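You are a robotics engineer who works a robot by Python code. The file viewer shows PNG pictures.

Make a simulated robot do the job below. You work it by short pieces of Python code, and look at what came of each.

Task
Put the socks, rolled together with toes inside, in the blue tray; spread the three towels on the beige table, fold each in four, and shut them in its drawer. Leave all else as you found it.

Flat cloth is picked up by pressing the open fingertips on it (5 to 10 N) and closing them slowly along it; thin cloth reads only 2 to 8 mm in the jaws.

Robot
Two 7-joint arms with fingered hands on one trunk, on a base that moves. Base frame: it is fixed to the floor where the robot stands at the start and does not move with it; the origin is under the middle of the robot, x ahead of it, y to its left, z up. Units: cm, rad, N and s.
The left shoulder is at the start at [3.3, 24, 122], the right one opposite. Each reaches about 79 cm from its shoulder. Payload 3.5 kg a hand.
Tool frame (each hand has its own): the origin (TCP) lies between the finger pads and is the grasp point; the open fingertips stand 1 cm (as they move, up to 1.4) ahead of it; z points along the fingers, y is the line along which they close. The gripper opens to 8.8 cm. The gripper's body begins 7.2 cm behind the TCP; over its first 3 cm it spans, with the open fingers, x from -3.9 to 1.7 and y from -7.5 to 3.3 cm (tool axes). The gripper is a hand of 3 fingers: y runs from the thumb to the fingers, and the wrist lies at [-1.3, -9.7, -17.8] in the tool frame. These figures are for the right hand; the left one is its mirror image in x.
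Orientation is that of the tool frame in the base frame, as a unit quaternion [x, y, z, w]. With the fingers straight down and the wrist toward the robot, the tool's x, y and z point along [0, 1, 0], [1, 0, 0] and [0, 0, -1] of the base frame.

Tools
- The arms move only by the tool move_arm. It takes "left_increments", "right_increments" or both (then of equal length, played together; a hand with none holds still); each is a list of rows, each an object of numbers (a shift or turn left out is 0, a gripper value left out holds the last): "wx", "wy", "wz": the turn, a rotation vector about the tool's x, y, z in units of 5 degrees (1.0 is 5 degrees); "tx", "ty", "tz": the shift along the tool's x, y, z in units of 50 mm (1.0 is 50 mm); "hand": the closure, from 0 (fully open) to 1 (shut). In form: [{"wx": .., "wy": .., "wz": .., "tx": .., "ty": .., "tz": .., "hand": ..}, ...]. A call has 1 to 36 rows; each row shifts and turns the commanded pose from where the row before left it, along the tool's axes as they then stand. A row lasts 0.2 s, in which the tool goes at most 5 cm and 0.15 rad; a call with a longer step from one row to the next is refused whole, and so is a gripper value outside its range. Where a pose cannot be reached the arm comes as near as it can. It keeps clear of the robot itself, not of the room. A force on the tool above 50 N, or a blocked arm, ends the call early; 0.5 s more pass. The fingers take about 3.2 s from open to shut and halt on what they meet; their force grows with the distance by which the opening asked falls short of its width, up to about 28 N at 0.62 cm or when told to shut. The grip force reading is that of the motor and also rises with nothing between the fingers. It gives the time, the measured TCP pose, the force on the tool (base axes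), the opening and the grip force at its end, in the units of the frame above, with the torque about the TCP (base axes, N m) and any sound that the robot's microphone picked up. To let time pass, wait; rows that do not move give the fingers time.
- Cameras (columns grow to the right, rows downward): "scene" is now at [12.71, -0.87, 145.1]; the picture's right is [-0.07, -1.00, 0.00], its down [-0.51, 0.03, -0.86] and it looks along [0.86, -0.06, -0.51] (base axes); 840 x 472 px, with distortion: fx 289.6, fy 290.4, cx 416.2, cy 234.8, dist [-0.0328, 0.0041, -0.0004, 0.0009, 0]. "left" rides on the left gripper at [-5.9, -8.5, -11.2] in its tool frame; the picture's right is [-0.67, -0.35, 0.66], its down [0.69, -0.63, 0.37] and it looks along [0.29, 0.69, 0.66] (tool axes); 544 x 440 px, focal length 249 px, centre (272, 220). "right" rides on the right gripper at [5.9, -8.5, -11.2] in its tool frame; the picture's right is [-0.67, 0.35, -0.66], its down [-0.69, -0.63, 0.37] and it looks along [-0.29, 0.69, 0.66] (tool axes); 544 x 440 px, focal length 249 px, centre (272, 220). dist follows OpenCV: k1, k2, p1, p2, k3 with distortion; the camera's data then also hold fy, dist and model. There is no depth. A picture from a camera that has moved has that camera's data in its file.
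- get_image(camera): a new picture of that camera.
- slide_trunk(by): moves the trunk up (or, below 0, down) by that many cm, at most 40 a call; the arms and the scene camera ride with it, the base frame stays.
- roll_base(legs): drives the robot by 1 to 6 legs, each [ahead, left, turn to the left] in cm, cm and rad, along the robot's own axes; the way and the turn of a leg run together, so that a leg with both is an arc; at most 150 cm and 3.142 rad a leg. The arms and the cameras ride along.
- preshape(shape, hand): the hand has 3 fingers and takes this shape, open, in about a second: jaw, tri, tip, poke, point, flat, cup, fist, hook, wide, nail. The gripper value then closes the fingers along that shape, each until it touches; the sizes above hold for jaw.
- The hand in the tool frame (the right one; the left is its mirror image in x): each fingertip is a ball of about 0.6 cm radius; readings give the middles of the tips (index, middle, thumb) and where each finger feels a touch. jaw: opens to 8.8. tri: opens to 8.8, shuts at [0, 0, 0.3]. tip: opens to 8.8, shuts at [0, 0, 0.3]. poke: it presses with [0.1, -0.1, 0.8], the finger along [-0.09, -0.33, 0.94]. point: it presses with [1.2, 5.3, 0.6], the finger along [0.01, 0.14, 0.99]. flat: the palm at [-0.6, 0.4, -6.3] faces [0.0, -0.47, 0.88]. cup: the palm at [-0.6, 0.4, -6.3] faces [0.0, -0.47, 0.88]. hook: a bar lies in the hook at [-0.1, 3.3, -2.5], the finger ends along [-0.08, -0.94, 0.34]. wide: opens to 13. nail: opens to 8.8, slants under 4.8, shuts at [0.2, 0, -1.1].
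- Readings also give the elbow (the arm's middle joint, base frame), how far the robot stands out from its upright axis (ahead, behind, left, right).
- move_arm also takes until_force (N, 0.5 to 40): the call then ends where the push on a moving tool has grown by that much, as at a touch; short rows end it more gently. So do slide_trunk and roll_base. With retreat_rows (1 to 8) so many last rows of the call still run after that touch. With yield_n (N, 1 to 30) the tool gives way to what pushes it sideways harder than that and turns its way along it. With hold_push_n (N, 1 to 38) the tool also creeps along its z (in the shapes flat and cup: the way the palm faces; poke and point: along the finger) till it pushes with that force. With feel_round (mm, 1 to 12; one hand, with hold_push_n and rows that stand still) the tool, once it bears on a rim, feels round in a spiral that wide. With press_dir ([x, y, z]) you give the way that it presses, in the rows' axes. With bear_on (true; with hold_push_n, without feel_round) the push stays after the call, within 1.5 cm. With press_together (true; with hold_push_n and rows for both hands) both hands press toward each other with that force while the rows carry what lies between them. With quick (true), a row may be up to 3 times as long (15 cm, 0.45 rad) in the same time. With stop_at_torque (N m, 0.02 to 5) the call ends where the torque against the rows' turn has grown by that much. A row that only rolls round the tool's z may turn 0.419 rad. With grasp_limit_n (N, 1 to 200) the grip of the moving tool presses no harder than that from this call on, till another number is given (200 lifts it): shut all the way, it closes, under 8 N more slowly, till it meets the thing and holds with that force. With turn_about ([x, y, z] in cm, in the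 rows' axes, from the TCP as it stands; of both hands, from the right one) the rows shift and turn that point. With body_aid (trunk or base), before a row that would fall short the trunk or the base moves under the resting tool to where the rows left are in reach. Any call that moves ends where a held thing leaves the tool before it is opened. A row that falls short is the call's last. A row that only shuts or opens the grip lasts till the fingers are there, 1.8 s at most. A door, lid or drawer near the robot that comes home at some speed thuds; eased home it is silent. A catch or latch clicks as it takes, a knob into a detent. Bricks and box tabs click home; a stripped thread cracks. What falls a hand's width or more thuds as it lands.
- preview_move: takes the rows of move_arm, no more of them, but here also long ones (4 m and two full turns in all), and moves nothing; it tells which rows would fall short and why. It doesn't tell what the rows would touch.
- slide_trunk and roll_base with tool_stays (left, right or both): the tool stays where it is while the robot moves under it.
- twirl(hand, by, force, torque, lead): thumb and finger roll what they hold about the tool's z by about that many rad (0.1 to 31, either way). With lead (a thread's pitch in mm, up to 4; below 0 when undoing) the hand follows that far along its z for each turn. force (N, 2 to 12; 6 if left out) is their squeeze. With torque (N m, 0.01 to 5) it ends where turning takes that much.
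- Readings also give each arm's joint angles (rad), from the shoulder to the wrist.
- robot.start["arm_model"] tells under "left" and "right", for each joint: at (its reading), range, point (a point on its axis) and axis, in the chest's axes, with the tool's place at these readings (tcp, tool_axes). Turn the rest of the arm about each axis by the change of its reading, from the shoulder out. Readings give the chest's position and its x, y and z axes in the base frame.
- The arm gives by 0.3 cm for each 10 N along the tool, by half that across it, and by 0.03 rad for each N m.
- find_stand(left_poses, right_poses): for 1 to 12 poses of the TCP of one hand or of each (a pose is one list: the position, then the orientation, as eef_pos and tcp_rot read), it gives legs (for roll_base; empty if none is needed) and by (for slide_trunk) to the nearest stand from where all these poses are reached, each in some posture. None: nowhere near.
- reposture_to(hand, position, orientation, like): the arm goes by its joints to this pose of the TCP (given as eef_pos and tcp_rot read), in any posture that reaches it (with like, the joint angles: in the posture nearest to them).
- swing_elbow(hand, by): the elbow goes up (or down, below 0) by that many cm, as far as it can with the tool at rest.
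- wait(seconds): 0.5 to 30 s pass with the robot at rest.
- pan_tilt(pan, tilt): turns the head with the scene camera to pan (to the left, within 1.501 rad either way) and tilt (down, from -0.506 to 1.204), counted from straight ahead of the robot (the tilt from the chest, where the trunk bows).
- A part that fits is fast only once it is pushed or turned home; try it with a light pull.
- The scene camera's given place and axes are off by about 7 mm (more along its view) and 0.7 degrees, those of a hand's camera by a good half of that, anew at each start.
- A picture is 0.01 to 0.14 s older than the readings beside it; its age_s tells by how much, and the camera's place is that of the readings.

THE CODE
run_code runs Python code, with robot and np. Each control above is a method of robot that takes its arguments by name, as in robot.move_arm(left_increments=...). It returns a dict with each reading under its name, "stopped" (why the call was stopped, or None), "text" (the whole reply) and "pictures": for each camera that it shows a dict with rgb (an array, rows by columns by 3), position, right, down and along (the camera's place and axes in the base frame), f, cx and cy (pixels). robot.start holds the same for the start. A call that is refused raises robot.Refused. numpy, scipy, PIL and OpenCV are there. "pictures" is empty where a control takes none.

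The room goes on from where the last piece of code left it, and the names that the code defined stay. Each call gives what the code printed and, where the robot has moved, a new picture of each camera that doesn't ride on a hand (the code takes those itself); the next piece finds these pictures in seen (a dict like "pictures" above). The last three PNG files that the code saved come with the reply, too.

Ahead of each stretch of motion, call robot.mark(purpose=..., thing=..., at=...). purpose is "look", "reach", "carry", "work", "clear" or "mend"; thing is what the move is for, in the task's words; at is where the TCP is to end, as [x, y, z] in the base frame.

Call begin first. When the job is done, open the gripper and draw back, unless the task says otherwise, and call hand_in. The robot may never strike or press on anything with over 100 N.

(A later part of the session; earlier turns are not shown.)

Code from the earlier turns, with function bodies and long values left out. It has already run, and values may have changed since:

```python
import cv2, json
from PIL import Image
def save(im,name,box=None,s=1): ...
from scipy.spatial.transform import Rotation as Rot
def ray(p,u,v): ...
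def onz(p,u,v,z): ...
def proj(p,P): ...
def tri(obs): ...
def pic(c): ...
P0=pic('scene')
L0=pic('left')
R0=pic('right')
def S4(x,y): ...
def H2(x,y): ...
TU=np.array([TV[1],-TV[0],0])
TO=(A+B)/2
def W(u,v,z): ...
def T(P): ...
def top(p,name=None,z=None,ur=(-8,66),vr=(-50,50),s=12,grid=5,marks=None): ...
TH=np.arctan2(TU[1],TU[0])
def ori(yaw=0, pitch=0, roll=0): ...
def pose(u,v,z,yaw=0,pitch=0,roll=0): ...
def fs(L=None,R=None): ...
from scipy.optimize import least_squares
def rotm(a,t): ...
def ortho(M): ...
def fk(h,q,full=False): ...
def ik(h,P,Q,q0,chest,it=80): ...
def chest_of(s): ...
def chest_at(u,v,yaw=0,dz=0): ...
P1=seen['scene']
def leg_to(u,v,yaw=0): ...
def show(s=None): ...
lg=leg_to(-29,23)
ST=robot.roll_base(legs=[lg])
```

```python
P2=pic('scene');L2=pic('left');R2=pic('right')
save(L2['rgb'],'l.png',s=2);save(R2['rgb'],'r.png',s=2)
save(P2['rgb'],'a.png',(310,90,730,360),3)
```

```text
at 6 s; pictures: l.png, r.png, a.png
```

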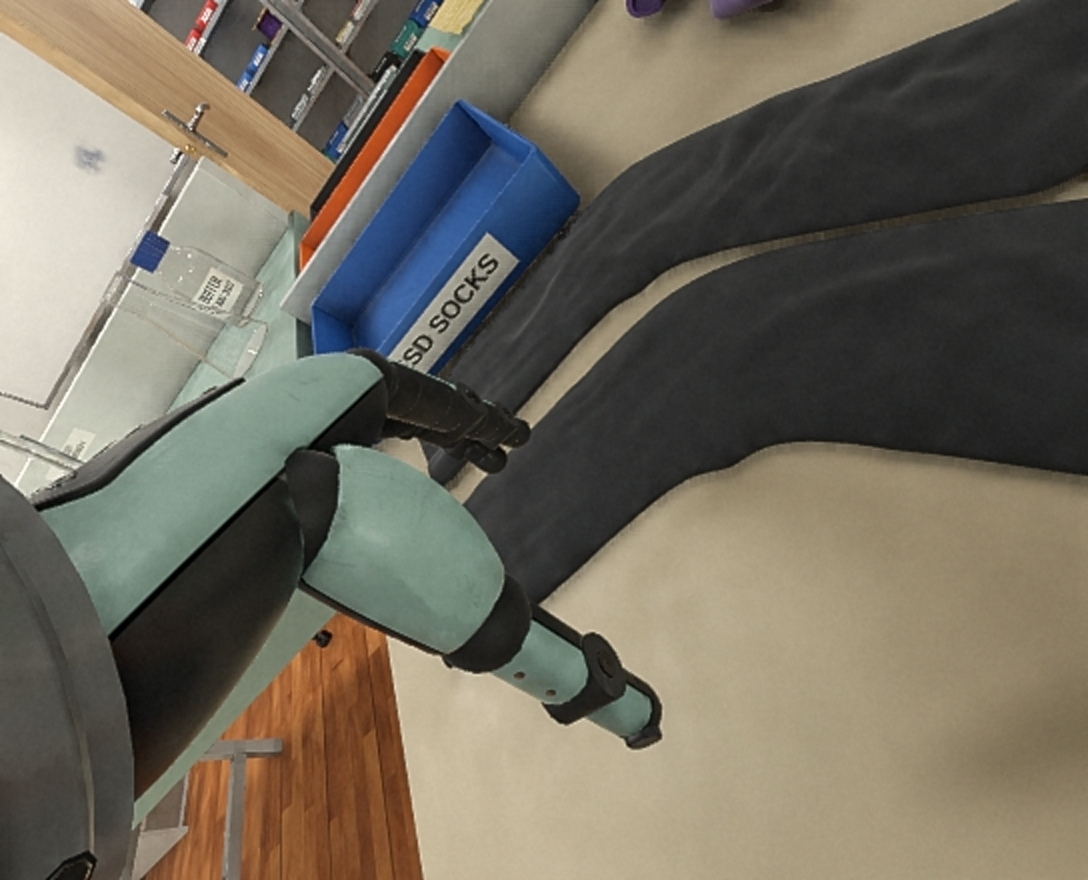

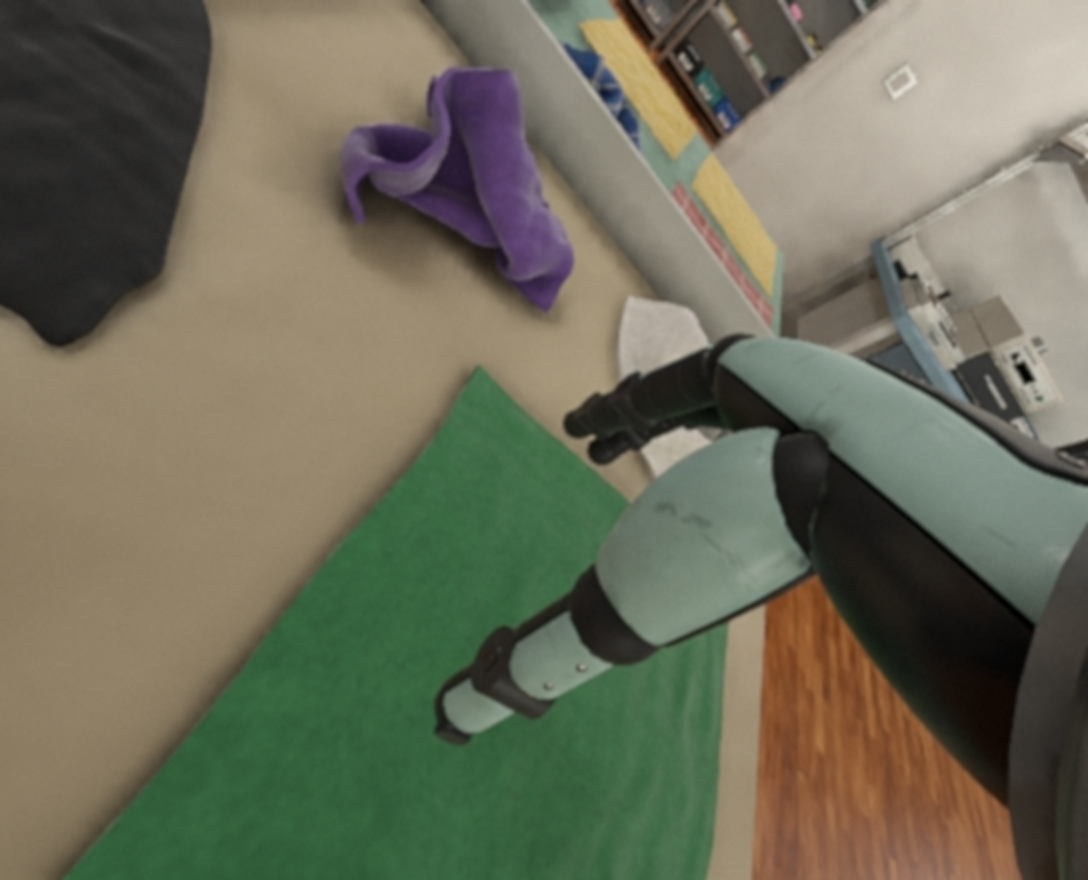

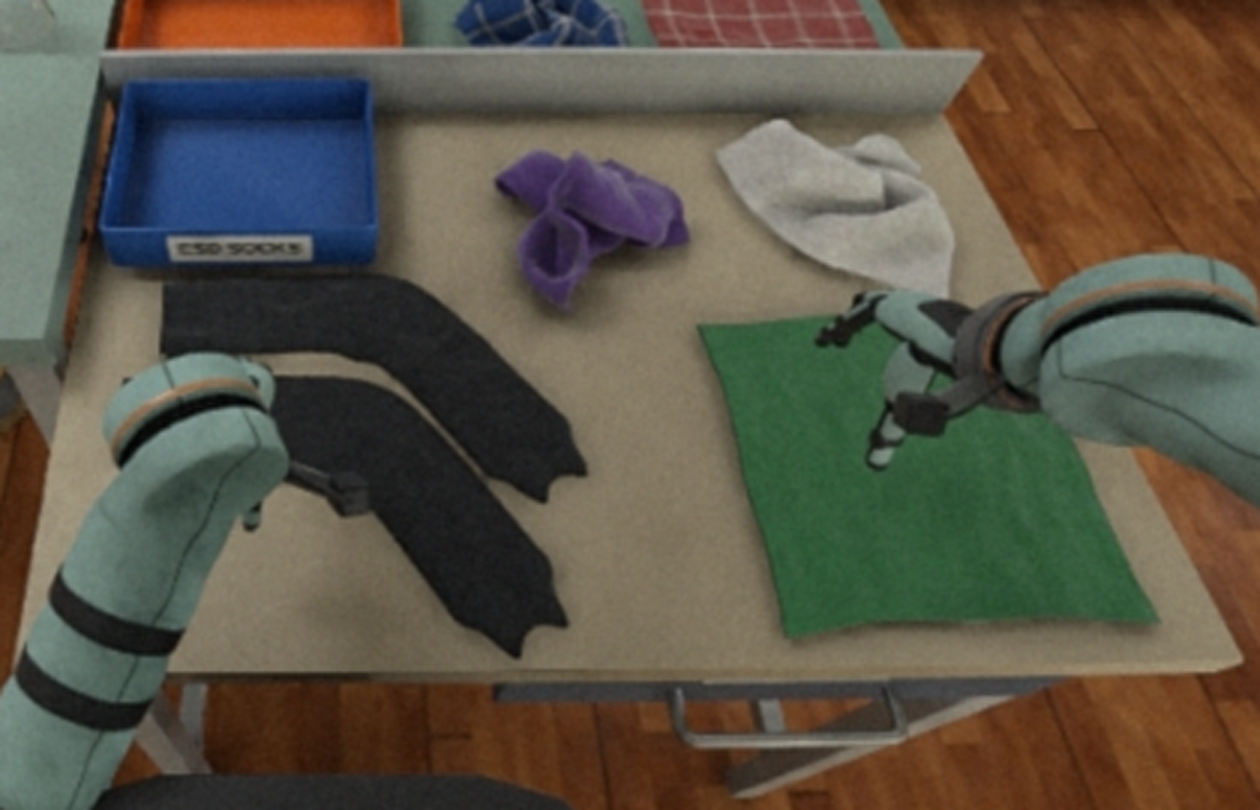

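```python
def S3(x,y): return (310+(x+.5)/3-.5,90+(y+.5)/3-.5)
pts={'gFL':[(P0,*S4(748,617)),(P2,*S3(786,638)),(L0,*H2(652,41)),(R0,*H2(403,101))],
'gBL':[(P0,*S4(771,394)),(P2,*S3(697,324)),(R0,*H2(581,117)),(R2,*H2(479,365))],
'gFR':[(P0,*S4(1141,663)),(P2,*S3(1160,623))],
'tFR':[(P0,*S4(1231,712)),(P2,*S3(1243,657))],
's1a':[(P0,*S4(487,589)),(P2,*S3(518,659)),(L0,*H2(499,192))],
's1b':[(P0,*S4(544,575)),(P2,*S3(568,626)),(L0,*H2(486,169))],
's2a':[(P0,*S4(568,493)),(P2,*S3(545,503))],
's2b':[(P0,*S4(615,478)),(P2,*S3(587,474)),(R2,*H2(58,347))],
'trayBR':[(P0,*S4(548,200)),(P2,*S3(369,79)),(L0,*H2(385,63)),(L2,*H2(461,99))],
'trayFR':[(P2,*S3(378,226)),(L2,*H2(535,146))],
'trayFRb':[(P2,*S3(376,264)),(L2,*H2(581,203))],
'boardR':[(P0,*S4(1107,228)),(P2,*S3(982,51)),(R0,*H2(808,283))],
'purR':[(P0,*S4(790,338)),(P2,*S3(690,241)),(R2,*H2(547,311)),(R0,*H2(620,130))],
}
for k,o in pts.items():
    X,e=tri(o);print(k,T(X),e)
a=top(P2,z=79,ur=(-8,66),vr=(-50,50),s=12,name='t.png')
b=top(L2,z=79,ur=(-2,50),vr=(-5,50),s=16,name='l.png')
```

```text
gFL [  0.21 -11.07  80.18] [array([-1.2,  2.6]), array([-1.4,  0.1]), array([-1.3, -5. ]), array([3.1, 1.4])]
gBL [ 28.23 -11.27  81.14] [array([-0. ,  2.1]), array([0.8, 0.4]), array([ 0.6, -0.3]), array([ 2.4, -5.6])]
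gFR [  0.65 -38.96  81.53] [array([-0.6,  0.8]), array([ 1.1, -1. ])]
tFR [ -1.77 -44.7   80.64] [array([-0.4,  0.6]), array([ 0.7, -0.6])]
s1a [-0.3   7.33 80.09] [array([4.1, 2. ]), array([ 3.8, -3.5]), array([-8.3,  9.6])]
s1b [ 0.83  4.63 81.85] [array([-0.9,  0. ]), array([ 0.9, -0.5]), array([ 0.7, -0. ])]
s2a [10.83  4.81 81.51] [array([-0.6,  0.5]), array([ 0.7, -0.8])]
s2b [12.62  0.97 81.76] [array([-0.1,  1.8]), array([2.3, 1.4]), array([  3.7, -13.8])]
trayBR [57.59 17.6  84.68] [array([-1. ,  1.8]), array([-1.9,  0.1]), array([ 1.1, -4. ]), array([-2.6, -1.6])]
trayFR [37.62 17.14 83.9 ] [array([-1. , -0.1]), array([ 1.4, -1.6])]
trayFRb [38.44 17.14 78.04] [array([-1.5, -0.1]), array([ 2. , -2.2])]
boardR [ 58.88 -45.49  87.46] [array([-0.1,  0.9]), array([-0.7, -0.2]), array([ 1.4, -0.3])]
purR [ 38.15 -12.68  81.26] [array([0.3, 2.3]), array([-0.1,  0.2]), array([ 1.8, -4.4]), array([ 1.2, -0.4])]
at 6 s; pictures: t.png, l.png
```

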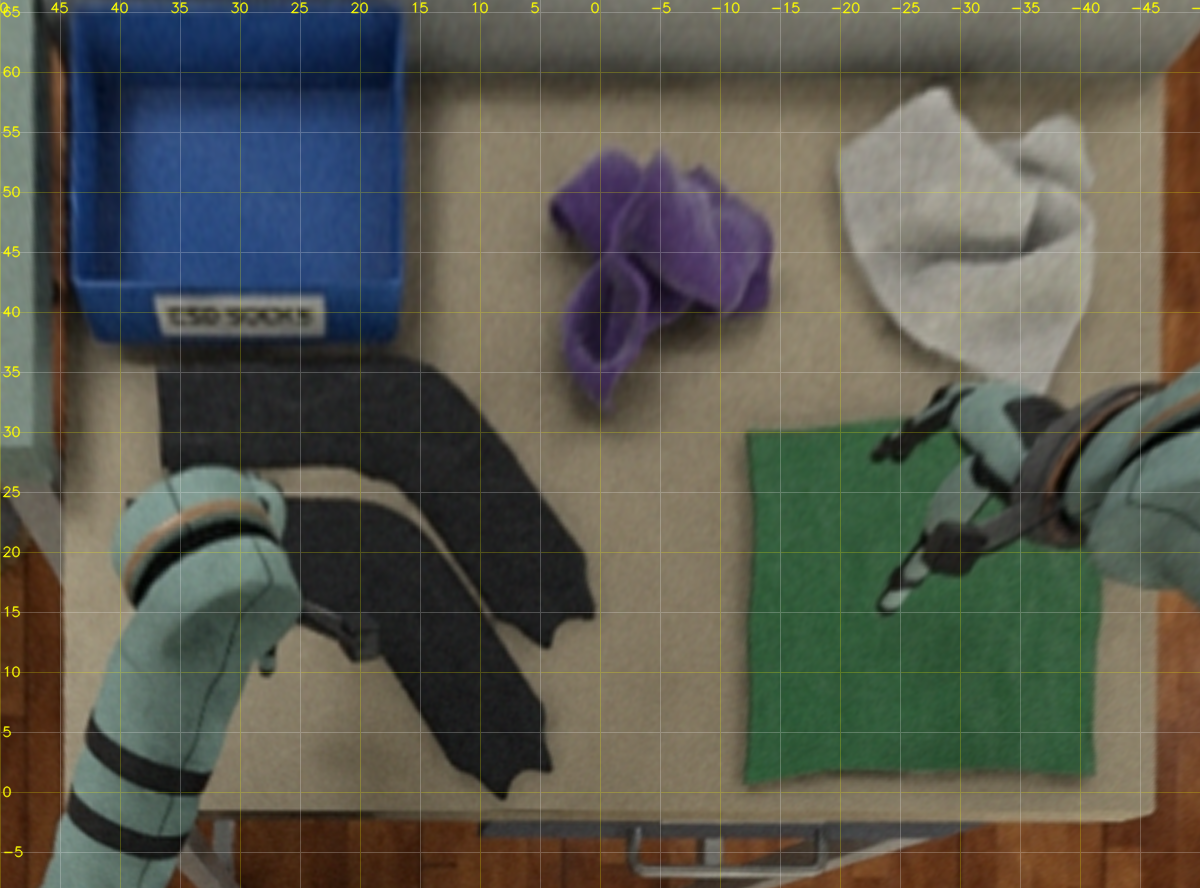

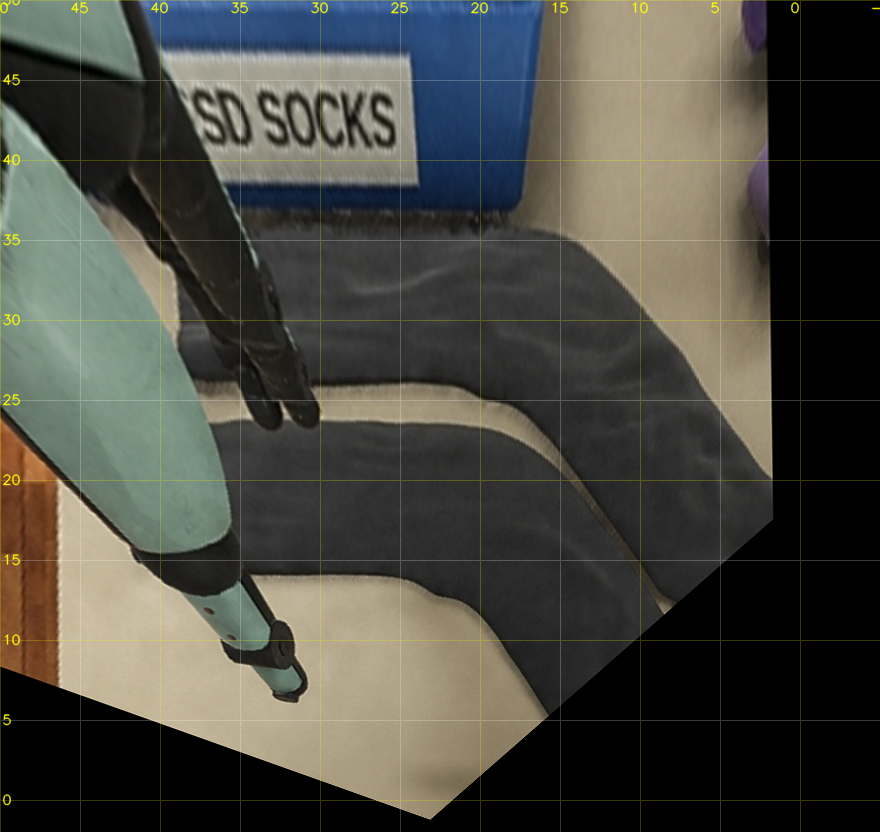

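```python
def tool(s,h): return np.array(s[h+'_eef_pos'],float),Rot.from_quat(s[h+'_tcp_rot']).as_matrix()
def tips(s,h):
    p,R=tool(s,h);return np.array(s[h+'_fingertips'])@R.T+p
def crop(p,c,r=20,s=12,marks=()):
    x0,y0=int(round(c[0]))-r,int(round(c[1]))-r
    pad=cv2.copyMakeBorder(p['rgb'],r*2,r*2,r*2,r*2,cv2.BORDER_CONSTANT)
    im=cv2.resize(pad[y0+2*r:y0+4*r,x0+2*r:x0+4*r],None,fx=s,fy=s,interpolation=cv2.INTER_CUBIC)
    for m in marks:
        cv2.circle(im,(int((m[0]-x0+.5)*s),int((m[1]-y0+.5)*s)),int(m[2]*s) if len(m)>2 else 3,(255,0,0),1)
    cv2.putText(im,f'{x0},{y0}',(3,14),0,.5,(255,255,0),1)
    return im
ims=[]
def tipmarks(p,X):
    px=proj(p,X);d=(X-p['position'])@p['along'];return np.c_[px,.6*p['f']/d]
m=tipmarks(P2,tips(ST,'right'));print(m)
ims+= [crop(P2,m[0],marks=m),crop(P2,m[2],marks=m)]
m=tipmarks(P2,tips(ST,'left'));print(m)
ims+= [crop(P2,m[2],marks=m)]
Image.fromarray(np.hstack(ims)).save('a.png')
ims=[]
for p,h in((L2,'left'),(R2,'right')):
    m=tipmarks(p,tips(ST,h));print(m)
    ims.append(np.vstack([crop(p,m[:2].mean(0),30,8,marks=m),crop(p,m[2],30,8,marks=m)]))
Image.fromarray(np.hstack(ims)).save('l.png')
```

```text
[[586.1  208.44   2.84]
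 [592.21 208.33   2.84]
 [604.59 249.2    3.11]]
[[396.94 228.47   2.72]
 [390.26 228.31   2.7 ]
 [392.57 269.16   2.96]]
[[260.54 212.09   8.16]
 [248.71 225.41   7.87]
 [319.47 348.66  12.91]]
[[283.09 212.96   8.11]
 [294.87 225.59   7.87]
 [223.91 350.33  12.86]]
at 6 s; pictures: a.png, l.png
```

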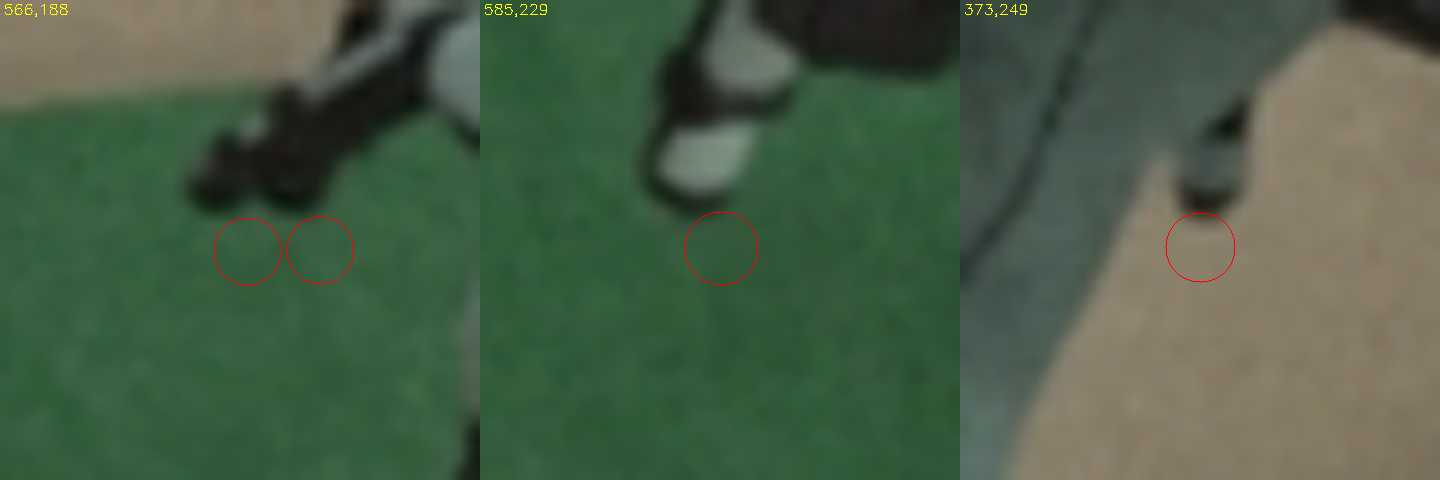

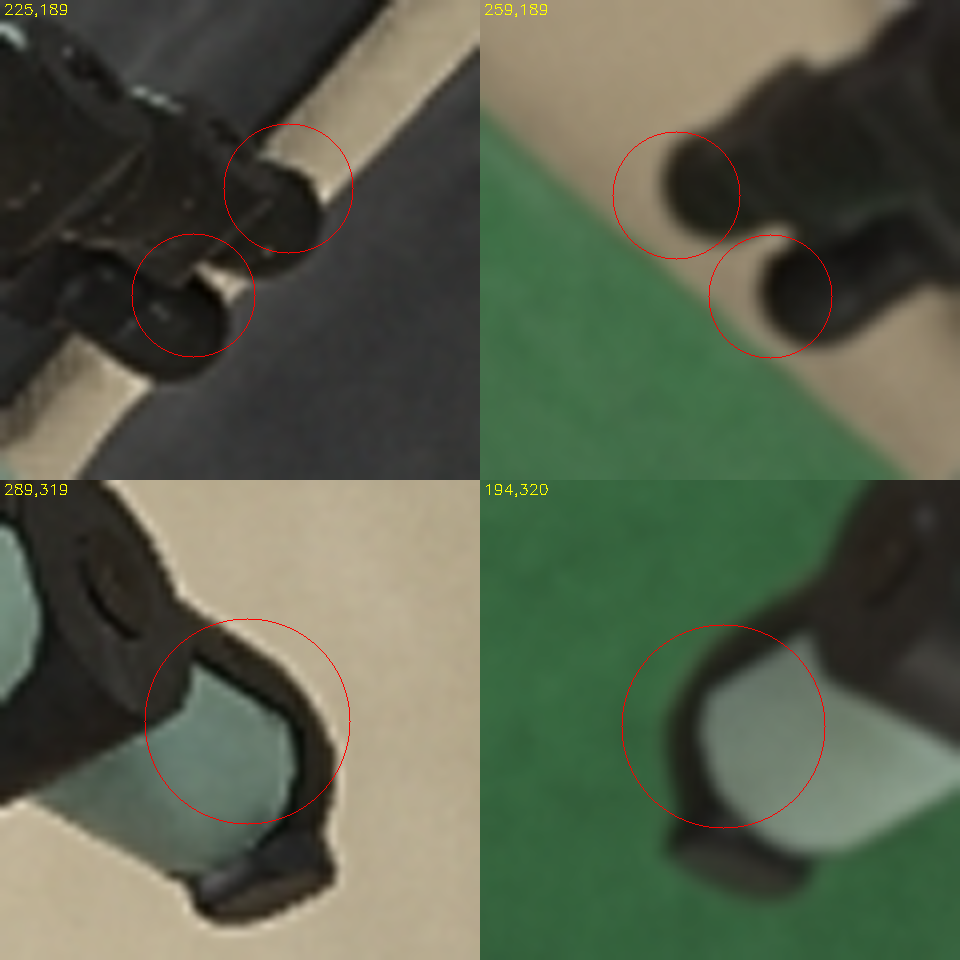

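```python
CAL={'scene':np.zeros(6),'left':np.zeros(6),'right':np.zeros(6)}
def corr(p,c):
    M=np.stack([p['right'],p['down'],p['along']],1);M=ortho(M)
    q=dict(p);q['position']=np.array(p['position'])+M@c[:3];M2=M@Rot.from_rotvec(c[3:]).as_matrix()
    q['right'],q['down'],q['along']=M2.T;return q
for p,n in((P0,'scene'),(P1,'scene'),(P2,'scene'),(L0,'left'),(L2,'left'),(R0,'right'),(R2,'right')): p['cam']=n
tr,tl=tips(ST,'right'),tips(ST,'left')
KNOWN=[(P2,tr[0],583.4,203.1,.8),(P2,tr[1],590.1,202.8,.8),(P2,tr[2],602.4,242.8,1.2),(P2,tl[2],393.25,263.9,1.2),
(L2,tl[0],257.6,216.3,3),(L2,tl[1],246.4,229.5,3),(L2,tl[2],319.7,353.5,5),(R2,tr[0],287.9,211.6,3),(R2,tr[1],300.1,225.5,3),(R2,tr[2],227.5,353.9,5)]
pts['s1a']=pts['s1a'][:2];pts['s2a'].append((R2,*H2(58,347)));pts['s2b']=pts['s2b'][:2]+[(R2,*H2(161,272))]
pts['labBL']=[(P0,*S4(692,692)),(L0,*H2(668,162)),(R0,*H2(326,141))]
pts['labBR']=[(P0,*S4(891,724)),(R0,*H2(431,294))]
pts['hL']=[(P0,*S4(672,748)),(L0,*H2(682,213)),(R0,*H2(272,151)),(P2,*S3(688,740))]
pts['hR']=[(P0,*S4(903,790)),(L0,*H2(903,30)),(R0,*H2(394,330)),(P2,*S3(901,736))]
pts['dBL']=[(P0,*S4(503,709)),(L0,*H2(571,312)),(R0,*H2(203,45)),(P2,*S3(496,701))]
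pts['gBR']=[(P0,*S4(1079,427)),(R0,*H2(705,316))]
pts['trayBL']=[(P2,*S3(127,83)),(L2,*H2(312,302))]
pts['tlabTR']=[(P2,*S3(312,237)),(L2,*H2(487,233))]
pts['tlabBR']=[(P2,*S3(312,261)),(L2,*H2(519,262))]
def BA(pts,KNOWN,zfix={}):
    names=list(pts);X0=np.array([tri(pts[k])[0] for k in names]);cams=['scene','left','right']
    def res(x):
        C={c:x[6*i:6*i+6] for i,c in enumerate(cams)};X=x[18:].reshape(-1,3);r=[]
        for c in cams:
            f=1 if c=='scene' else .6
            r+=list(C[c][:3]/(np.array([.4,.4,.7])*f))+list(C[c][3:]/(np.radians(.5)*f))
        cache={}
        def cp_(p):
            if id(p) not in cache: cache[id(p)]=corr(p,C[p['cam']])
            return cache[id(p)]
        for k,Xk in zip(names,X):
            for p,u,v in pts[k]: r+=list((proj(cp_(p),Xk)[0]-[u,v])/.7)
            if k in zfix: r.append((Xk[2]-zfix[k][0])/zfix[k][1])
        for p,Xk,u,v,sg in KNOWN: r+=list((proj(cp_(p),Xk)[0]-[u,v])/sg)
        return np.array(r)
    s=least_squares(res,np.r_[np.zeros(18),X0.ravel()],loss='soft_l1',x_scale='jac')
    C={c:s.x[6*i:6*i+6] for i,c in enumerate(cams)}
    for c in cams: print(c,C[c][:3],np.degrees(C[c][3:]))
    for k,Xk in zip(names,s.x[18:].reshape(-1,3)):
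        print(k,T(Xk),[np.round(proj(corr(p,C[p['cam']]),Xk)[0]-[u,v],1).tolist() for p,u,v in pts[k]])
    print([np.round(proj(corr(p,C[p['cam']]),Xk)[0]-[u,v],1).tolist() for p,Xk,u,v,sg in KNOWN])
    return C
CAL=BA(pts,KNOWN)
```

```text
scene [ 0.1   0.18 -0.92] [-0.74 -0.15  0.21]
left [ 0.11 -0.16 -0.05] [0.33 0.37 0.08]
right [-0.27  0.03 -0.29] [-0.12 -0.17  0.09]
gFL [ -1.34 -11.25  80.44] [[-0.8, 0.3], [-0.1, 0.4], [-1.1, -0.4], [0.0, 0.9]]
gBL [ 27.03 -11.26  80.87] [[-0.2, -0.1], [0.5, 0.1], [-0.9, 0.1], [0.2, -0.3]]
gFR [ -0.79 -39.28  80.95] [[-0.1, 0.2], [0.1, -0.1]]
tFR [ -3.28 -45.02  80.17] [[0.1, -0.2], [-0.1, 0.1]]
s1a [-2.52  8.38 80.65] [[-0.2, 0.1], [0.1, -0.1]]
s1b [-0.62  4.21 82.05] [[0.1, -2.2], [3.2, -0.2], [-0.1, 4.2]]
s2a [13.72  3.11 75.44] [[6.6, 4.3], [-0.0, -4.9], [-0.2, -0.0]]
s2b [15.85  1.06 82.39] [[1.8, -10.3], [-0.5, -16.6], [-0.3, 0.3]]
trayBR [55.68 16.99 84.64] [[-0.1, -0.2], [0.2, 0.4], [0.2, -0.9], [-0.2, 0.3]]
trayFR [35.16 17.14 84.91] [[-0.5, -0.0], [0.1, -0.1]]
trayFRb [35.32 17.3  79.79] [[-1.3, -0.1], [0.2, -0.2]]
boardR [ 56.78 -45.24  87.09] [[-0.3, -0.8], [-0.2, 0.5], [0.3, 0.3]]
purR [ 36.82 -12.68  80.99] [[0.2, 0.2], [-0.1, 0.0], [0.1, -0.0], [-0.1, -0.1]]
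labBL [-2.58 -7.86 72.69] [[0.1, 0.5], [-0.2, -0.0], [0.1, 0.0]]
labBR [ -2.45 -22.97  72.67] [[0.0, -0.0], [-0.0, 0.0]]
hL [-6.06 -6.71 70.26] [[-0.4, 0.3], [0.5, -0.4], [-0.3, -0.2], [-0.2, -0.6]]
hR [ -6.28 -24.09  70.45] [[0.1, -0.4], [0.1, 0.6], [0.3, -0.2], [0.9, 0.0]]
dBL [-2.01  7.64 66.34] [[0.4, 0.4], [0.5, -0.0], [0.4, -0.5], [-0.6, 0.2]]
gBR [ 26.68 -39.04  81.26] [[-0.2, 0.1], [0.1, 0.1]]
trayBL [55.01 41.34 85.24] [[0.7, -0.3], [-0.1, 0.4]]
tlabTR [34.65 23.05 84.1 ] [[-0.5, 0.1], [0.1, -0.2]]
tlabBR [34.67 23.09 80.94] [[-0.5, 0.1], [0.1, -0.2]]
[[0.8, 0.5], [0.2, 0.7], [-0.3, 0.9], [0.1, 0.2], [-0.2, -0.5], [-0.7, -0.5], [-4.2, -0.2], [-0.6, 0.6], [-1.3, -0.9], [4.3, -8.0]]
at 6 s; pictures: none, as the robot has not moved
```

```python
pts['s1b']=pts['s1b'][:2]+[(L0,*H2(499,192))]
pts['s2a']=pts['s2a'][:2];pts['s2b']=pts['s2b'][:2]+[(R2,*H2(58,347))]
CAL=BA(pts,KNOWN)
def pic(c):
    p=robot.get_image(camera=c)['pictures'][c];p['cam']=c;q=corr(p,CAL[c]);q['raw']=p;return q
def C(p): return corr(p,CAL[p['cam']])
ZT=80.1
# shift the table frame so that u=0 is the front edge
TO=TO+TU*(-3.2)
a=top(C(P2),z=80.4,ur=(-8,66),vr=(-50,50),s=12,name='t.png')
b=top(C(L2),z=80.4,ur=(-2,50),vr=(-5,50),s=16,name='l.png')
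b=top(C(P0),z=80.4,ur=(-2,50),vr=(-5,50),s=16,name='r.png')
```

```text
scene [ 0.29  0.34 -0.96] [-0.67 -0.29  0.18]
left [ 0.14 -0.2  -0.14] [0.37 0.21 0.09]
right [-0.22 -0.05 -0.04] [-0.02 -0.3   0.16]
gFL [ -1.37 -11.27  80.52] [[-0.7, -0.0], [0.2, 0.2], [-0.9, -0.2], [-0.1, 0.8]]
gBL [ 27.07 -11.2   80.9 ] [[-0.1, -0.3], [0.4, -0.3], [-0.7, 0.1], [-0.0, -0.0]]
gFR [ -0.79 -39.24  80.9 ] [[-0.2, 0.2], [0.1, -0.2]]
tFR [ -3.27 -44.97  80.1 ] [[0.1, -0.1], [-0.1, 0.1]]
s1a [-2.61  8.37 80.65] [[-0.2, 0.1], [0.1, -0.1]]
s1b [-0.15  4.42 80.37] [[0.0, 0.5], [-0.1, -0.1], [-0.1, -0.2]]
s2a [ 9.79  4.71 80.4 ] [[-0.1, 0.1], [0.0, -0.0]]
s2b [11.99  1.02 80.6 ] [[0.0, 0.6], [0.3, 0.8], [0.1, -0.3]]
trayBR [55.26 17.01 84.91] [[-0.0, -0.3], [0.4, 0.4], [0.2, -0.5], [-0.3, 0.3]]
trayFR [34.83 17.15 85.16] [[-0.3, -0.0], [0.1, -0.1]]
trayFRb [34.95 17.32 80.11] [[-1.2, -0.1], [0.2, -0.2]]
boardR [ 56.72 -45.1   87.02] [[-0.2, -0.6], [-0.3, 0.6], [0.7, 0.3]]
purR [ 36.79 -12.59  81.  ] [[0.3, 0.1], [-0.2, -0.2], [-0.0, 0.2], [0.0, -0.2]]
labBL [-2.58 -7.87 72.81] [[0.2, 0.1], [-0.1, 0.0], [0.0, 0.0]]
labBR [ -2.56 -22.94  72.85] [[0.1, -0.2], [-0.1, 0.0]]
hL [-6.06 -6.7  70.35] [[-0.3, -0.1], [0.6, -0.3], [-0.6, -0.1], [-0.1, -0.9]]
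hR [ -6.34 -24.05  70.61] [[0.1, -0.7], [0.0, 0.6], [0.1, -0.0], [1.3, 0.0]]
dBL [-2.04  7.61 66.47] [[0.6, 0.0], [0.8, 0.1], [0.1, -0.5], [-0.4, -0.0]]
gBR [ 26.69 -38.9   81.19] [[-0.3, 0.2], [0.2, 0.1]]
trayBL [54.62 41.21 85.52] [[1.1, -0.3], [-0.1, 0.5]]
tlabTR [34.32 23.01 84.36] [[-0.3, 0.0], [0.1, -0.1]]
tlabBR [34.31 23.06 81.25] [[-0.3, 0.0], [0.1, -0.1]]
[[0.8, 0.2], [0.2, 0.3], [-0.3, 0.5], [-0.1, -0.3], [0.2, 0.1], [-0.3, 0.1], [-4.4, -0.3], [-0.5, 1.9], [-1.0, 0.6], [3.1, -3.0]]
at 6 s; pictures: t.png, l.png, r.png
```

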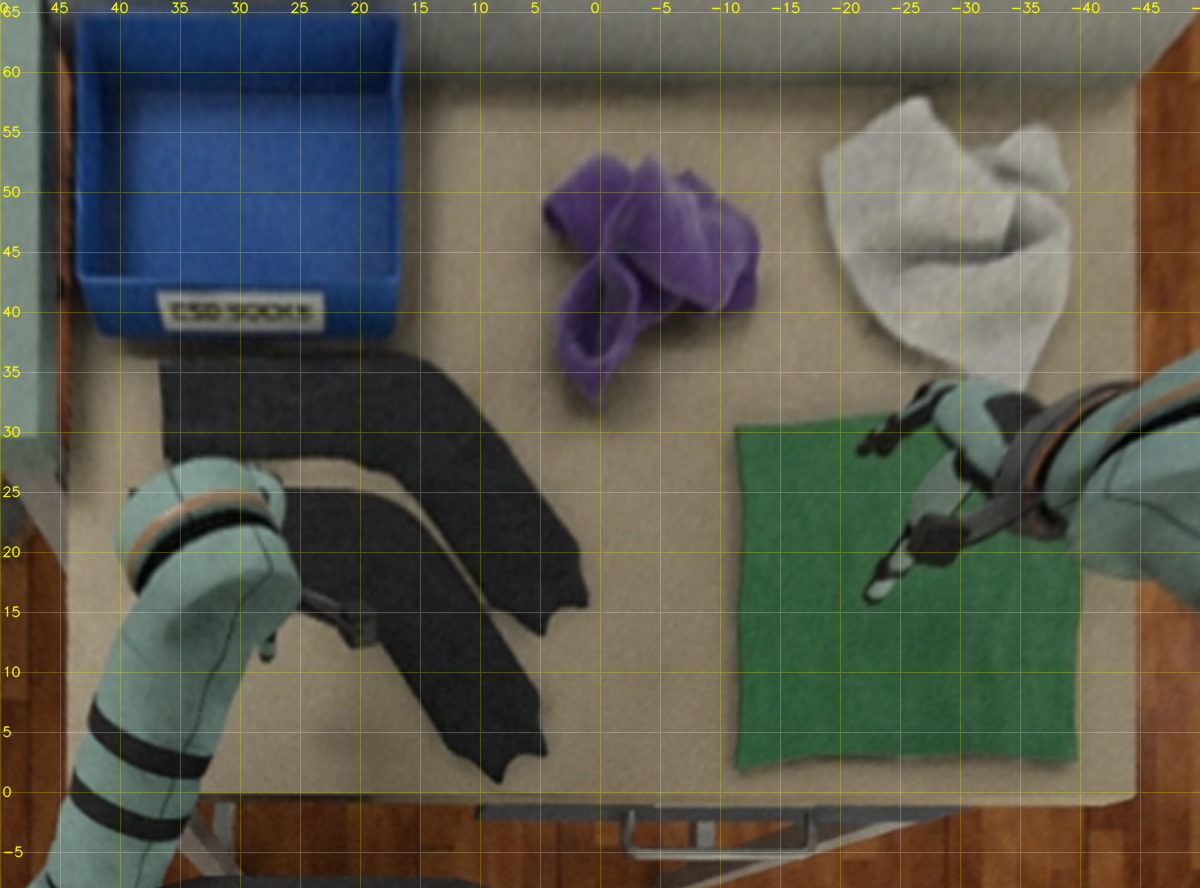

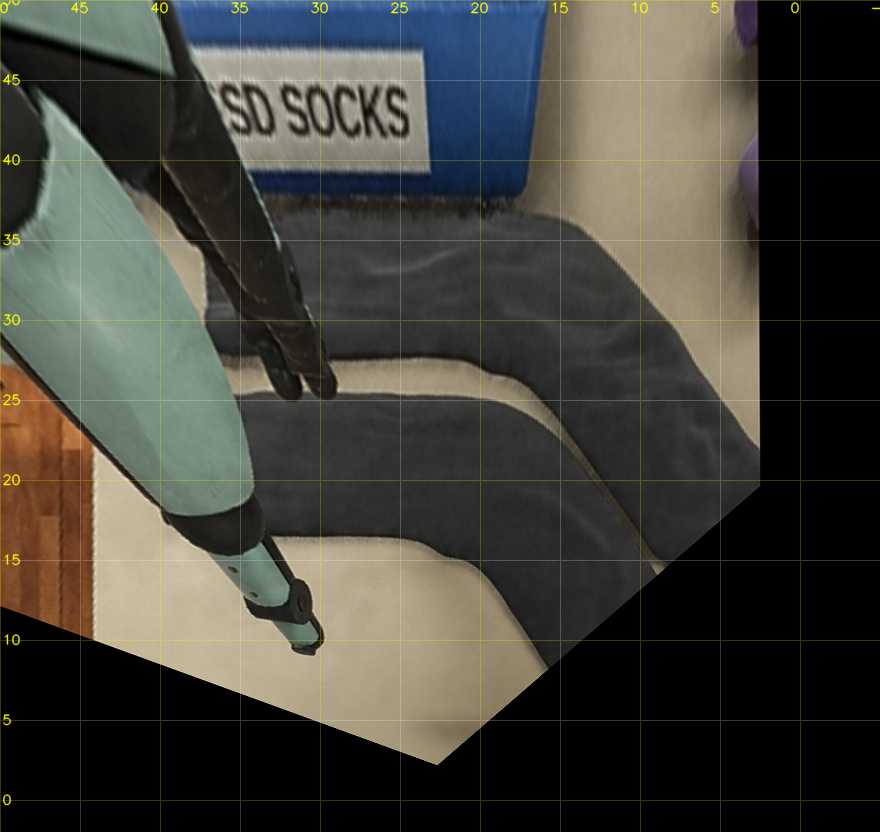

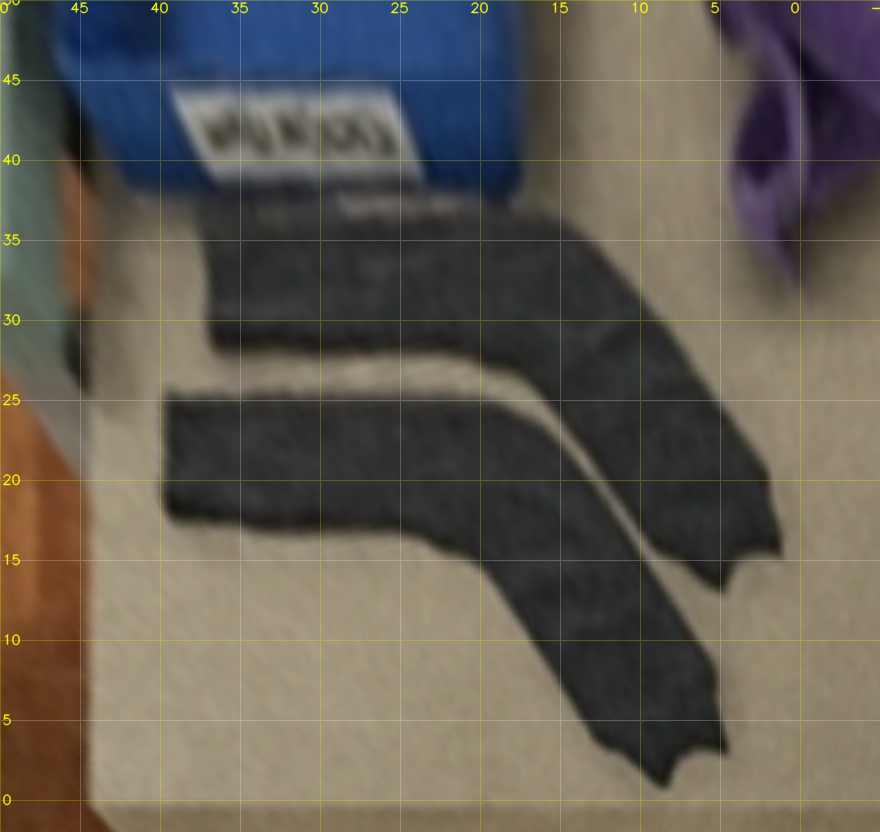

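```python
from scipy.interpolate import PchipInterpolator
HC={'left':0.,'right':0.}   # last commanded closure
def wp(u,v,z,yaw=0,pitch=0,roll=0,hand=None): return (W(u,v,z),ori(yaw,pitch,roll),hand)
def cl(width): return float(np.clip(1-width/8.8,0,1))
def plan(L=None,R=None,v=3.5,w=0.11,n=None,st=None):
    st=st or ST;H={h:p for h,p in(('left',L),('right',R)) if p}
    K=len(next(iter(H.values())));D={}
    vs=list(v) if np.ndim(v) else [v]*K
    seg=np.ones(K)*.5
    for h,ps in H.items():
        p0,R0_=tool(st,h);P=[p0];Q=[R0_];G=[HC[h]]
        for p,q,g in ps:
            P.append(P[-1] if p is None else np.array(p,float));Q.append(Q[-1] if q is None else q);G.append(G[-1] if g is None else g)
        D[h]=(np.array(P),Q,np.array(G))
        for i in range(K):
            seg[i]=max(seg[i],np.linalg.norm(P[i+1]-P[i])/vs[i],Rot.from_matrix(Q[i].T@Q[i+1]).magnitude()/w,abs(G[i+1]-G[i])/.065)
    if n is not None: seg=np.array(n,float)
    ts=np.r_[0,np.cumsum(seg)];N=int(np.ceil(ts[-1]-1e-6))
    while True:
        x=np.linspace(0,1,N+1)
        a=min(.3,1.5/N) if N>3 else 0   # short ease in and out
        if a>0:
            vv=np.minimum(1,np.minimum((x[:-1]+.5/N)/a,(1-x[:-1]-.5/N)/a));x=np.r_[0,np.cumsum(vv)];x/=x[-1]
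        tt=x*ts[-1];out={};ok=True;tr={}
        for h,(P,Q,G) in D.items():
            Rm=Q[len(Q)//2]
            rv=np.array([Rot.from_matrix(Rm.T@q).as_rotvec() for q in Q])
            Pi=PchipInterpolator(ts,np.array([T(p) for p in P]))(tt);Pi=np.array([W(*p) for p in Pi])
            Qi=[Rm@m for m in Rot.from_rotvec(PchipInterpolator(ts,rv)(tt)).as_matrix()];Gi=np.interp(tt,ts,G)
            rows=[]
            for i in range(N):
                t=Qi[i].T@(Pi[i+1]-Pi[i]);r=Rot.from_matrix(Qi[i].T@Qi[i+1]).as_rotvec()
                if np.linalg.norm(t)>4.9 or np.linalg.norm(r)>.147: ok=False
                t=t/5;r=np.degrees(r)/5
                row=dict(tx=float(t[0]),ty=float(t[1]),tz=float(t[2]),wx=float(r[0]),wy=float(r[1]),wz=float(r[2]))
                if np.ptp(G)>1e-6: row['hand']=float(np.clip(Gi[i+1],0,1))
                rows.append(row)
            out[h+'_increments']=rows;tr[h]=(Pi,Qi,Gi)
        if ok: break
        N+=1
    return out,tr
def prev(L=None,R=None,**kw):
    out,tr=plan(L,R,**kw);N=len(next(iter(out.values())))
    if N>36:
        print('rows',N,'(preview by every 2nd/3rd row)');k=int(np.ceil(N/36));out={}
        for h,(Pi,Qi,Gi) in tr.items():
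            idx=list(range(0,N,k))+[N];rows=[]
            for i,j in zip(idx[:-1],idx[1:]):
                t=Qi[i].T@(Pi[j]-Pi[i])/5;r=np.degrees(Rot.from_matrix(Qi[i].T@Qi[j]).as_rotvec())/5
                rows.append(dict(zip(['tx','ty','tz','wx','wy','wz'],map(float,np.r_[t,r]))))
            out[h+'_increments']=rows
    r=robot.preview_move(**out);print(N,'rows:',r['text']);return r
LOG=[]
def go(L=None,R=None,v=3.5,w=0.11,n=None,quiet=False,**kw):
    global ST
    out,tr=plan(L,R,v,w,n);N=len(next(iter(out.values())))
    k=int(np.ceil(N/36));m=int(np.ceil(N/k))
    for i in range(0,N,m):
        ST=robot.move_arm(**{a:b[i:i+m] for a,b in out.items()},**kw);LOG.append(ST)
        for h in tr:
            last=out[h+'_increments'][i:i+m][-1]
            if 'hand' in last: HC[h]=last['hand']
        if ST['stopped']: break
    if not quiet:
        print('rows',N,'t',ST['time_s'],'stopped',ST['stopped'])
        for h,(Pi,Qi,Gi) in tr.items():
            p,Q=tool(ST,h);print(' ',h,T(p),'err',round(np.linalg.norm(p-Pi[-1]),2),round(np.degrees(Rot.from_matrix(Q.T@Qi[-1]).magnitude()),1),'F',ST[h+'_contact_force'],'w',ST[h+'_width'],'gf',ST[h+'_finger_force'],'elb',T(ST[h+'_elbow']))
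        extra()
    return ST
def extra(s=None):
    s=s or ST
    known=('time_s','left_','right_','trunk','robot x','stands','chest','head')
    for l in s['text'].split('\n'):
        if not l.startswith(known) or 'touch' in l: print('  >',l)
def mark(purpose,thing,u,v,z): robot.mark(purpose=purpose,thing=thing,at=[round(float(x),1) for x in W(u,v,z)])
prev([wp(32.2,33.2,86,-90,hand=cl(5)),wp(32.2,33.2,81.5,-90),wp(31,31,95,-90),wp(21.2,36.1,82,-90)],[wp(17.5,5.5,86,36.6,hand=cl(5)),wp(17.5,5.5,81.5,36.6),wp(17,3,95,36.6),wp(5.2,8.9,82,36.6)]);
cp_,cR_=chest_of(ST)
for dz in (0,-8,-15):
  c=(cp_+[0,0,dz],cR_);print(dz)
  for h,a in [('left',(32.2,33.2,81.5,-90)),('left',(21,36,82,-90)),('right',(17.5,5.5,81.5,36.6)),('right',(5,9,81.5,36,30)),('right',(12,13,84,36,-50)),('right',(21,35,83,90,-50)),('right',(21,22,82,90,30)),('left',(21,22,82,-90,-50)),('left',(21,35,83,-90,30)),('left',(48,30,86,0,35)),('left',(48,30,86,-90,0,35)),('left',(48,30,86,-90,0,-35))]:
    q,e,er,pts_=ik(h,W(*a[:3]),ori(*a[3:]),ST[h+'_joint angles'],c)
    print(h,a,q,round(e,1),round(er,2),'elbow',T(pts_[3]))
```

```text
36 rows: left hand would fall short: row 22 (row 22: the arm is stretched; short by 2.2 cm and 0.0 rad; another posture of the arm reaches the last pose; with body_aid the robot looks for a place from which the rows are in reach)
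left fingertips at the last pose, as now bent (base frame): [[101.4, 19.6, 82.0], [102.7, 19.1, 81.9], [104.4, 29.0, 82.1]]
right fingertips at the last pose, as now bent (base frame): [[85.0, 4.4, 82.0], [85.6, 3.1, 81.9], [75.9, 0.3, 82.1]]
0
left (32.2, 33.2, 81.5, -90) [ 1.16  0.22 -0.59  0.25  1.9  -1.42 -1.24] 1.0 0.02 elbow [  5.68  45.18 110.57]
left (21, 36, 82, -90) [ 0.63  0.48 -0.48  1.31  1.73 -1.6  -0.69] 0.0 0.0 elbow [ -4.16  56.97 100.62]
right (17.5, 5.5, 81.5, 36.6) [ 0.52  0.86 -0.85  1.82  0.97 -0.98  0.57] 0.0 0.0 elbow [ -9.43 -21.42 104.17]
right (5, 9, 81.5, 36, 30) [-0.16  0.79 -0.69  2.11 -0.14 -0.33  0.78] 0.0 0.0 elbow [-28.12 -21.44  99.73]
right (12, 13, 84, 36, -50) [ 1.01  0.44 -1.14  1.39  1.83 -2.06  1.13] 0.0 0.0 elbow [  2.93  -7.26 107.28]
right (21, 35, 83, 90, -50) [ 1.43 -0.35 -1.4   0.25  1.77 -1.58 -0.18] 4.8 0.1 elbow [ -0.42  17.84 113.49]
right (21, 22, 82, 90, 30) [ 0.79  0.42 -0.88  1.    2.41 -1.09 -1.33] 0.0 0.0 elbow [ -1.35  -8.49 102.21]
left (21, 22, 82, -90, -50) [ 1.17 -0.26 -0.57  0.4   0.92 -1.83 -0.24] 0.0 0.0 elbow [  0.88  31.91 109.25]
left (21, 35, 83, -90, 30) [ 0.63  0.55 -0.56  1.06  2.39 -1.43 -1.23] 0.0 0.0 elbow [ -4.6   58.94 101.3 ]
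left (48, 30, 86, 0, 35) [ 1.17  0.05 -1.07  0.25 -0.52 -0.46  2.06] 1.7 0.01 elbow [  4.    39.65 108.83]
left (48, 30, 86, -90, 0, 35) [ 1.31  0.23 -1.48  0.25  2.73 -0.68 -1.94] 4.9 0.07 elbow [  6.49  43.67 112.75]
left (48, 30, 86, -90, 0, -35) [ 1.39  0.05  1.58  0.25 -0.01 -1.82 -0.86] 17.7 0.4 elbow [  7.21  43.3  115.05]
-8
left (32.2, 33.2, 81.5, -90) [ 1.1   0.26 -0.27  0.62  1.67 -1.73 -0.86] 0.0 0.0 elbow [  5.25  47.79 101.7 ]
left (21, 36, 82, -90) [ 0.66  0.46 -0.32  1.49  1.81 -1.89 -0.41] 0.0 0.0 elbow [-3.42 56.75 93.17]
right (17.5, 5.5, 81.5, 36.6) [ 0.6   0.96 -0.78  2.    1.14 -1.17  0.7 ] 0.0 0.0 elbow [ -8.11 -23.2   99.58]
right (5, 9, 81.5, 36, 30) [-0.11  0.93 -0.66  2.38  0.06 -0.58  0.86] 0.0 0.0 elbow [-26.14 -24.5   94.62]
right (12, 13, 84, 36, -50) [ 1.17  0.55 -1.15  1.55  2.09 -2.18  1.31] 0.0 0.0 elbow [  5.04  -8.9  104.36]
right (21, 35, 83, 90, -50) [ 1.63 -0.35 -1.57  0.25  2.14 -1.73 -0.13] 3.0 0.07 elbow [ -0.04  19.1  109.42]
right (21, 22, 82, 90, 30) [ 0.83  0.56 -0.87  1.3   2.33 -1.03 -1.07] 0.0 0.0 elbow [ -0.59 -12.18  96.85]
left (21, 22, 82, -90, -50) [ 1.08 -0.24 -0.37  0.81  1.02 -2.38  0.03] 0.0 0.0 elbow [ 0.59 33.44 99.39]
left (21, 35, 83, -90, 30) [ 0.61  0.61 -0.42  1.33  2.31 -1.49 -0.93] 0.0 0.0 elbow [-5.18 60.8  94.  ]
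left (48, 30, 86, 0, 35) [ 1.07  0.1  -0.47  0.64 -0.34 -0.6   1.3 ] 0.0 0.0 elbow [ 3.88 42.67 99.58]
left (48, 30, 86, -90, 0, 35) [ 1.4   0.26 -1.21  0.25  2.42 -0.84 -1.72] 2.9 0.05 elbow [  7.57  43.67 108.27]
left (48, 30, 86, -90, 0, -35) [ 1.49  0.09  1.57  0.25  0.08 -1.97 -0.71] 16.4 0.37 elbow [  7.93  43.36 110.08]
-15
left (32.2, 33.2, 81.5, -90) [ 1.11  0.28 -0.16  0.82  1.71 -1.97 -0.6 ] 0.0 0.0 elbow [ 5.53 48.42 95.38]
left (21, 36, 82, -90) [ 0.73  0.42 -0.19  1.59  1.95 -2.18 -0.14] 0.0 0.0 elbow [-1.66 55.54 87.28]
right (17.5, 5.5, 81.5, 36.6) [ 0.71  1.04 -0.72  2.1   1.33 -1.32  0.8 ] 0.0 0.0 elbow [ -6.54 -24.23  96.21]
right (5, 9, 81.5, 36, 30) [-0.3  -0.05 -0.    2.46  1.15 -1.4  -0.3 ] 2.3 0.03 elbow [-32.37   0.4   77.93]
right (12, 13, 84, 36, -50) [ 1.32  0.62 -1.16  1.62  2.31 -2.23  1.41] 0.0 0.0 elbow [  6.39  -9.62 102.63]
right (21, 35, 83, 90, -50) [ 1.69 -0.35 -1.06  0.25  1.81 -1.98 -0.03] 2.2 0.05 elbow [  0.07  19.71 105.39]
right (21, 22, 82, 90, 30) [ 0.89  0.64 -0.82  1.46  2.28 -1.04 -0.85] 0.0 0.0 elbow [  0.41 -13.92  92.45]
left (21, 22, 82, -90, -50) [ 1.13 -0.35 -0.07  0.94  1.05 -2.81  0.22] 0.1 0.0 elbow [-0.18 30.89 93.66]
left (21, 35, 83, -90, 30) [ 0.63  0.6  -0.27  1.48  2.28 -1.62 -0.67] 0.0 0.0 elbow [-4.54 60.74 87.53]
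left (48, 30, 86, 0, 35) [ 1.07  0.15 -0.41  0.89 -0.07 -0.81  1.09] 0.0 0.0 elbow [ 4.3  44.25 93.  ]
left (48, 30, 86, -90, 0, 35) [ 1.47  0.27 -0.83  0.25  2.04 -1.01 -1.55] 1.8 0.03 elbow [  8.17  43.58 104.46]
left (48, 30, 86, -90, 0, -35) [ 1.57  0.12  1.57  0.25  0.17 -2.1  -0.58] 15.8 0.35 elbow [  8.33  43.42 105.84]
at 6 s; pictures: scene
```

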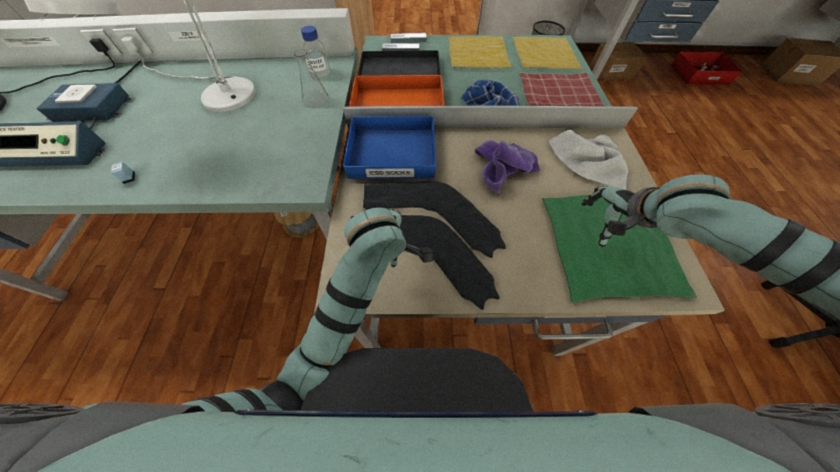

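```python
X,e=tri([(C(P0),*S4(192,322)),(C(P2),*S3(47,340))]);print('green table corner',T(X),e)
mark('reach','socks',*T(ST['left_eef_pos']))
ST=robot.slide_trunk(by=-9,tool_stays='both');show();extra();print(ST['trunk travel left (down, up)'])
```

```text
green table corner [25.73 44.97 84.79] [array([ 0.9, -0.4]), array([-1.2,  1. ])]
t 6.7 stopped None
left T [13.19 27.04 87.46] F [-0.5, -0.7, -2.5] w 8.78 gf 0.1 q [0.182, -0.12, -0.499, 2.035, 0.258, -1.946, 1.058] elb [-18.15  41.42  91.5 ]
right T [ 14.97 -14.41  92.15] F [-0.6, 0.4, 0.1] w 8.78 gf 0.0 q [0.206, 1.417, -0.41, 2.124, 1.098, -1.1, 1.169] elb [-18.59 -30.8  115.5 ]
base [-27.1   22.54] -0.4 out [49.0, 25.0, 30.0, 60.0] chest [-27.63  22.45 121.07] [0.9608, -0.2661, -0.0774]
  > left hand out of reach, approached as far as the arm can: row 1
[-28.4, 17.1]
at 7 s; pictures: scene
```

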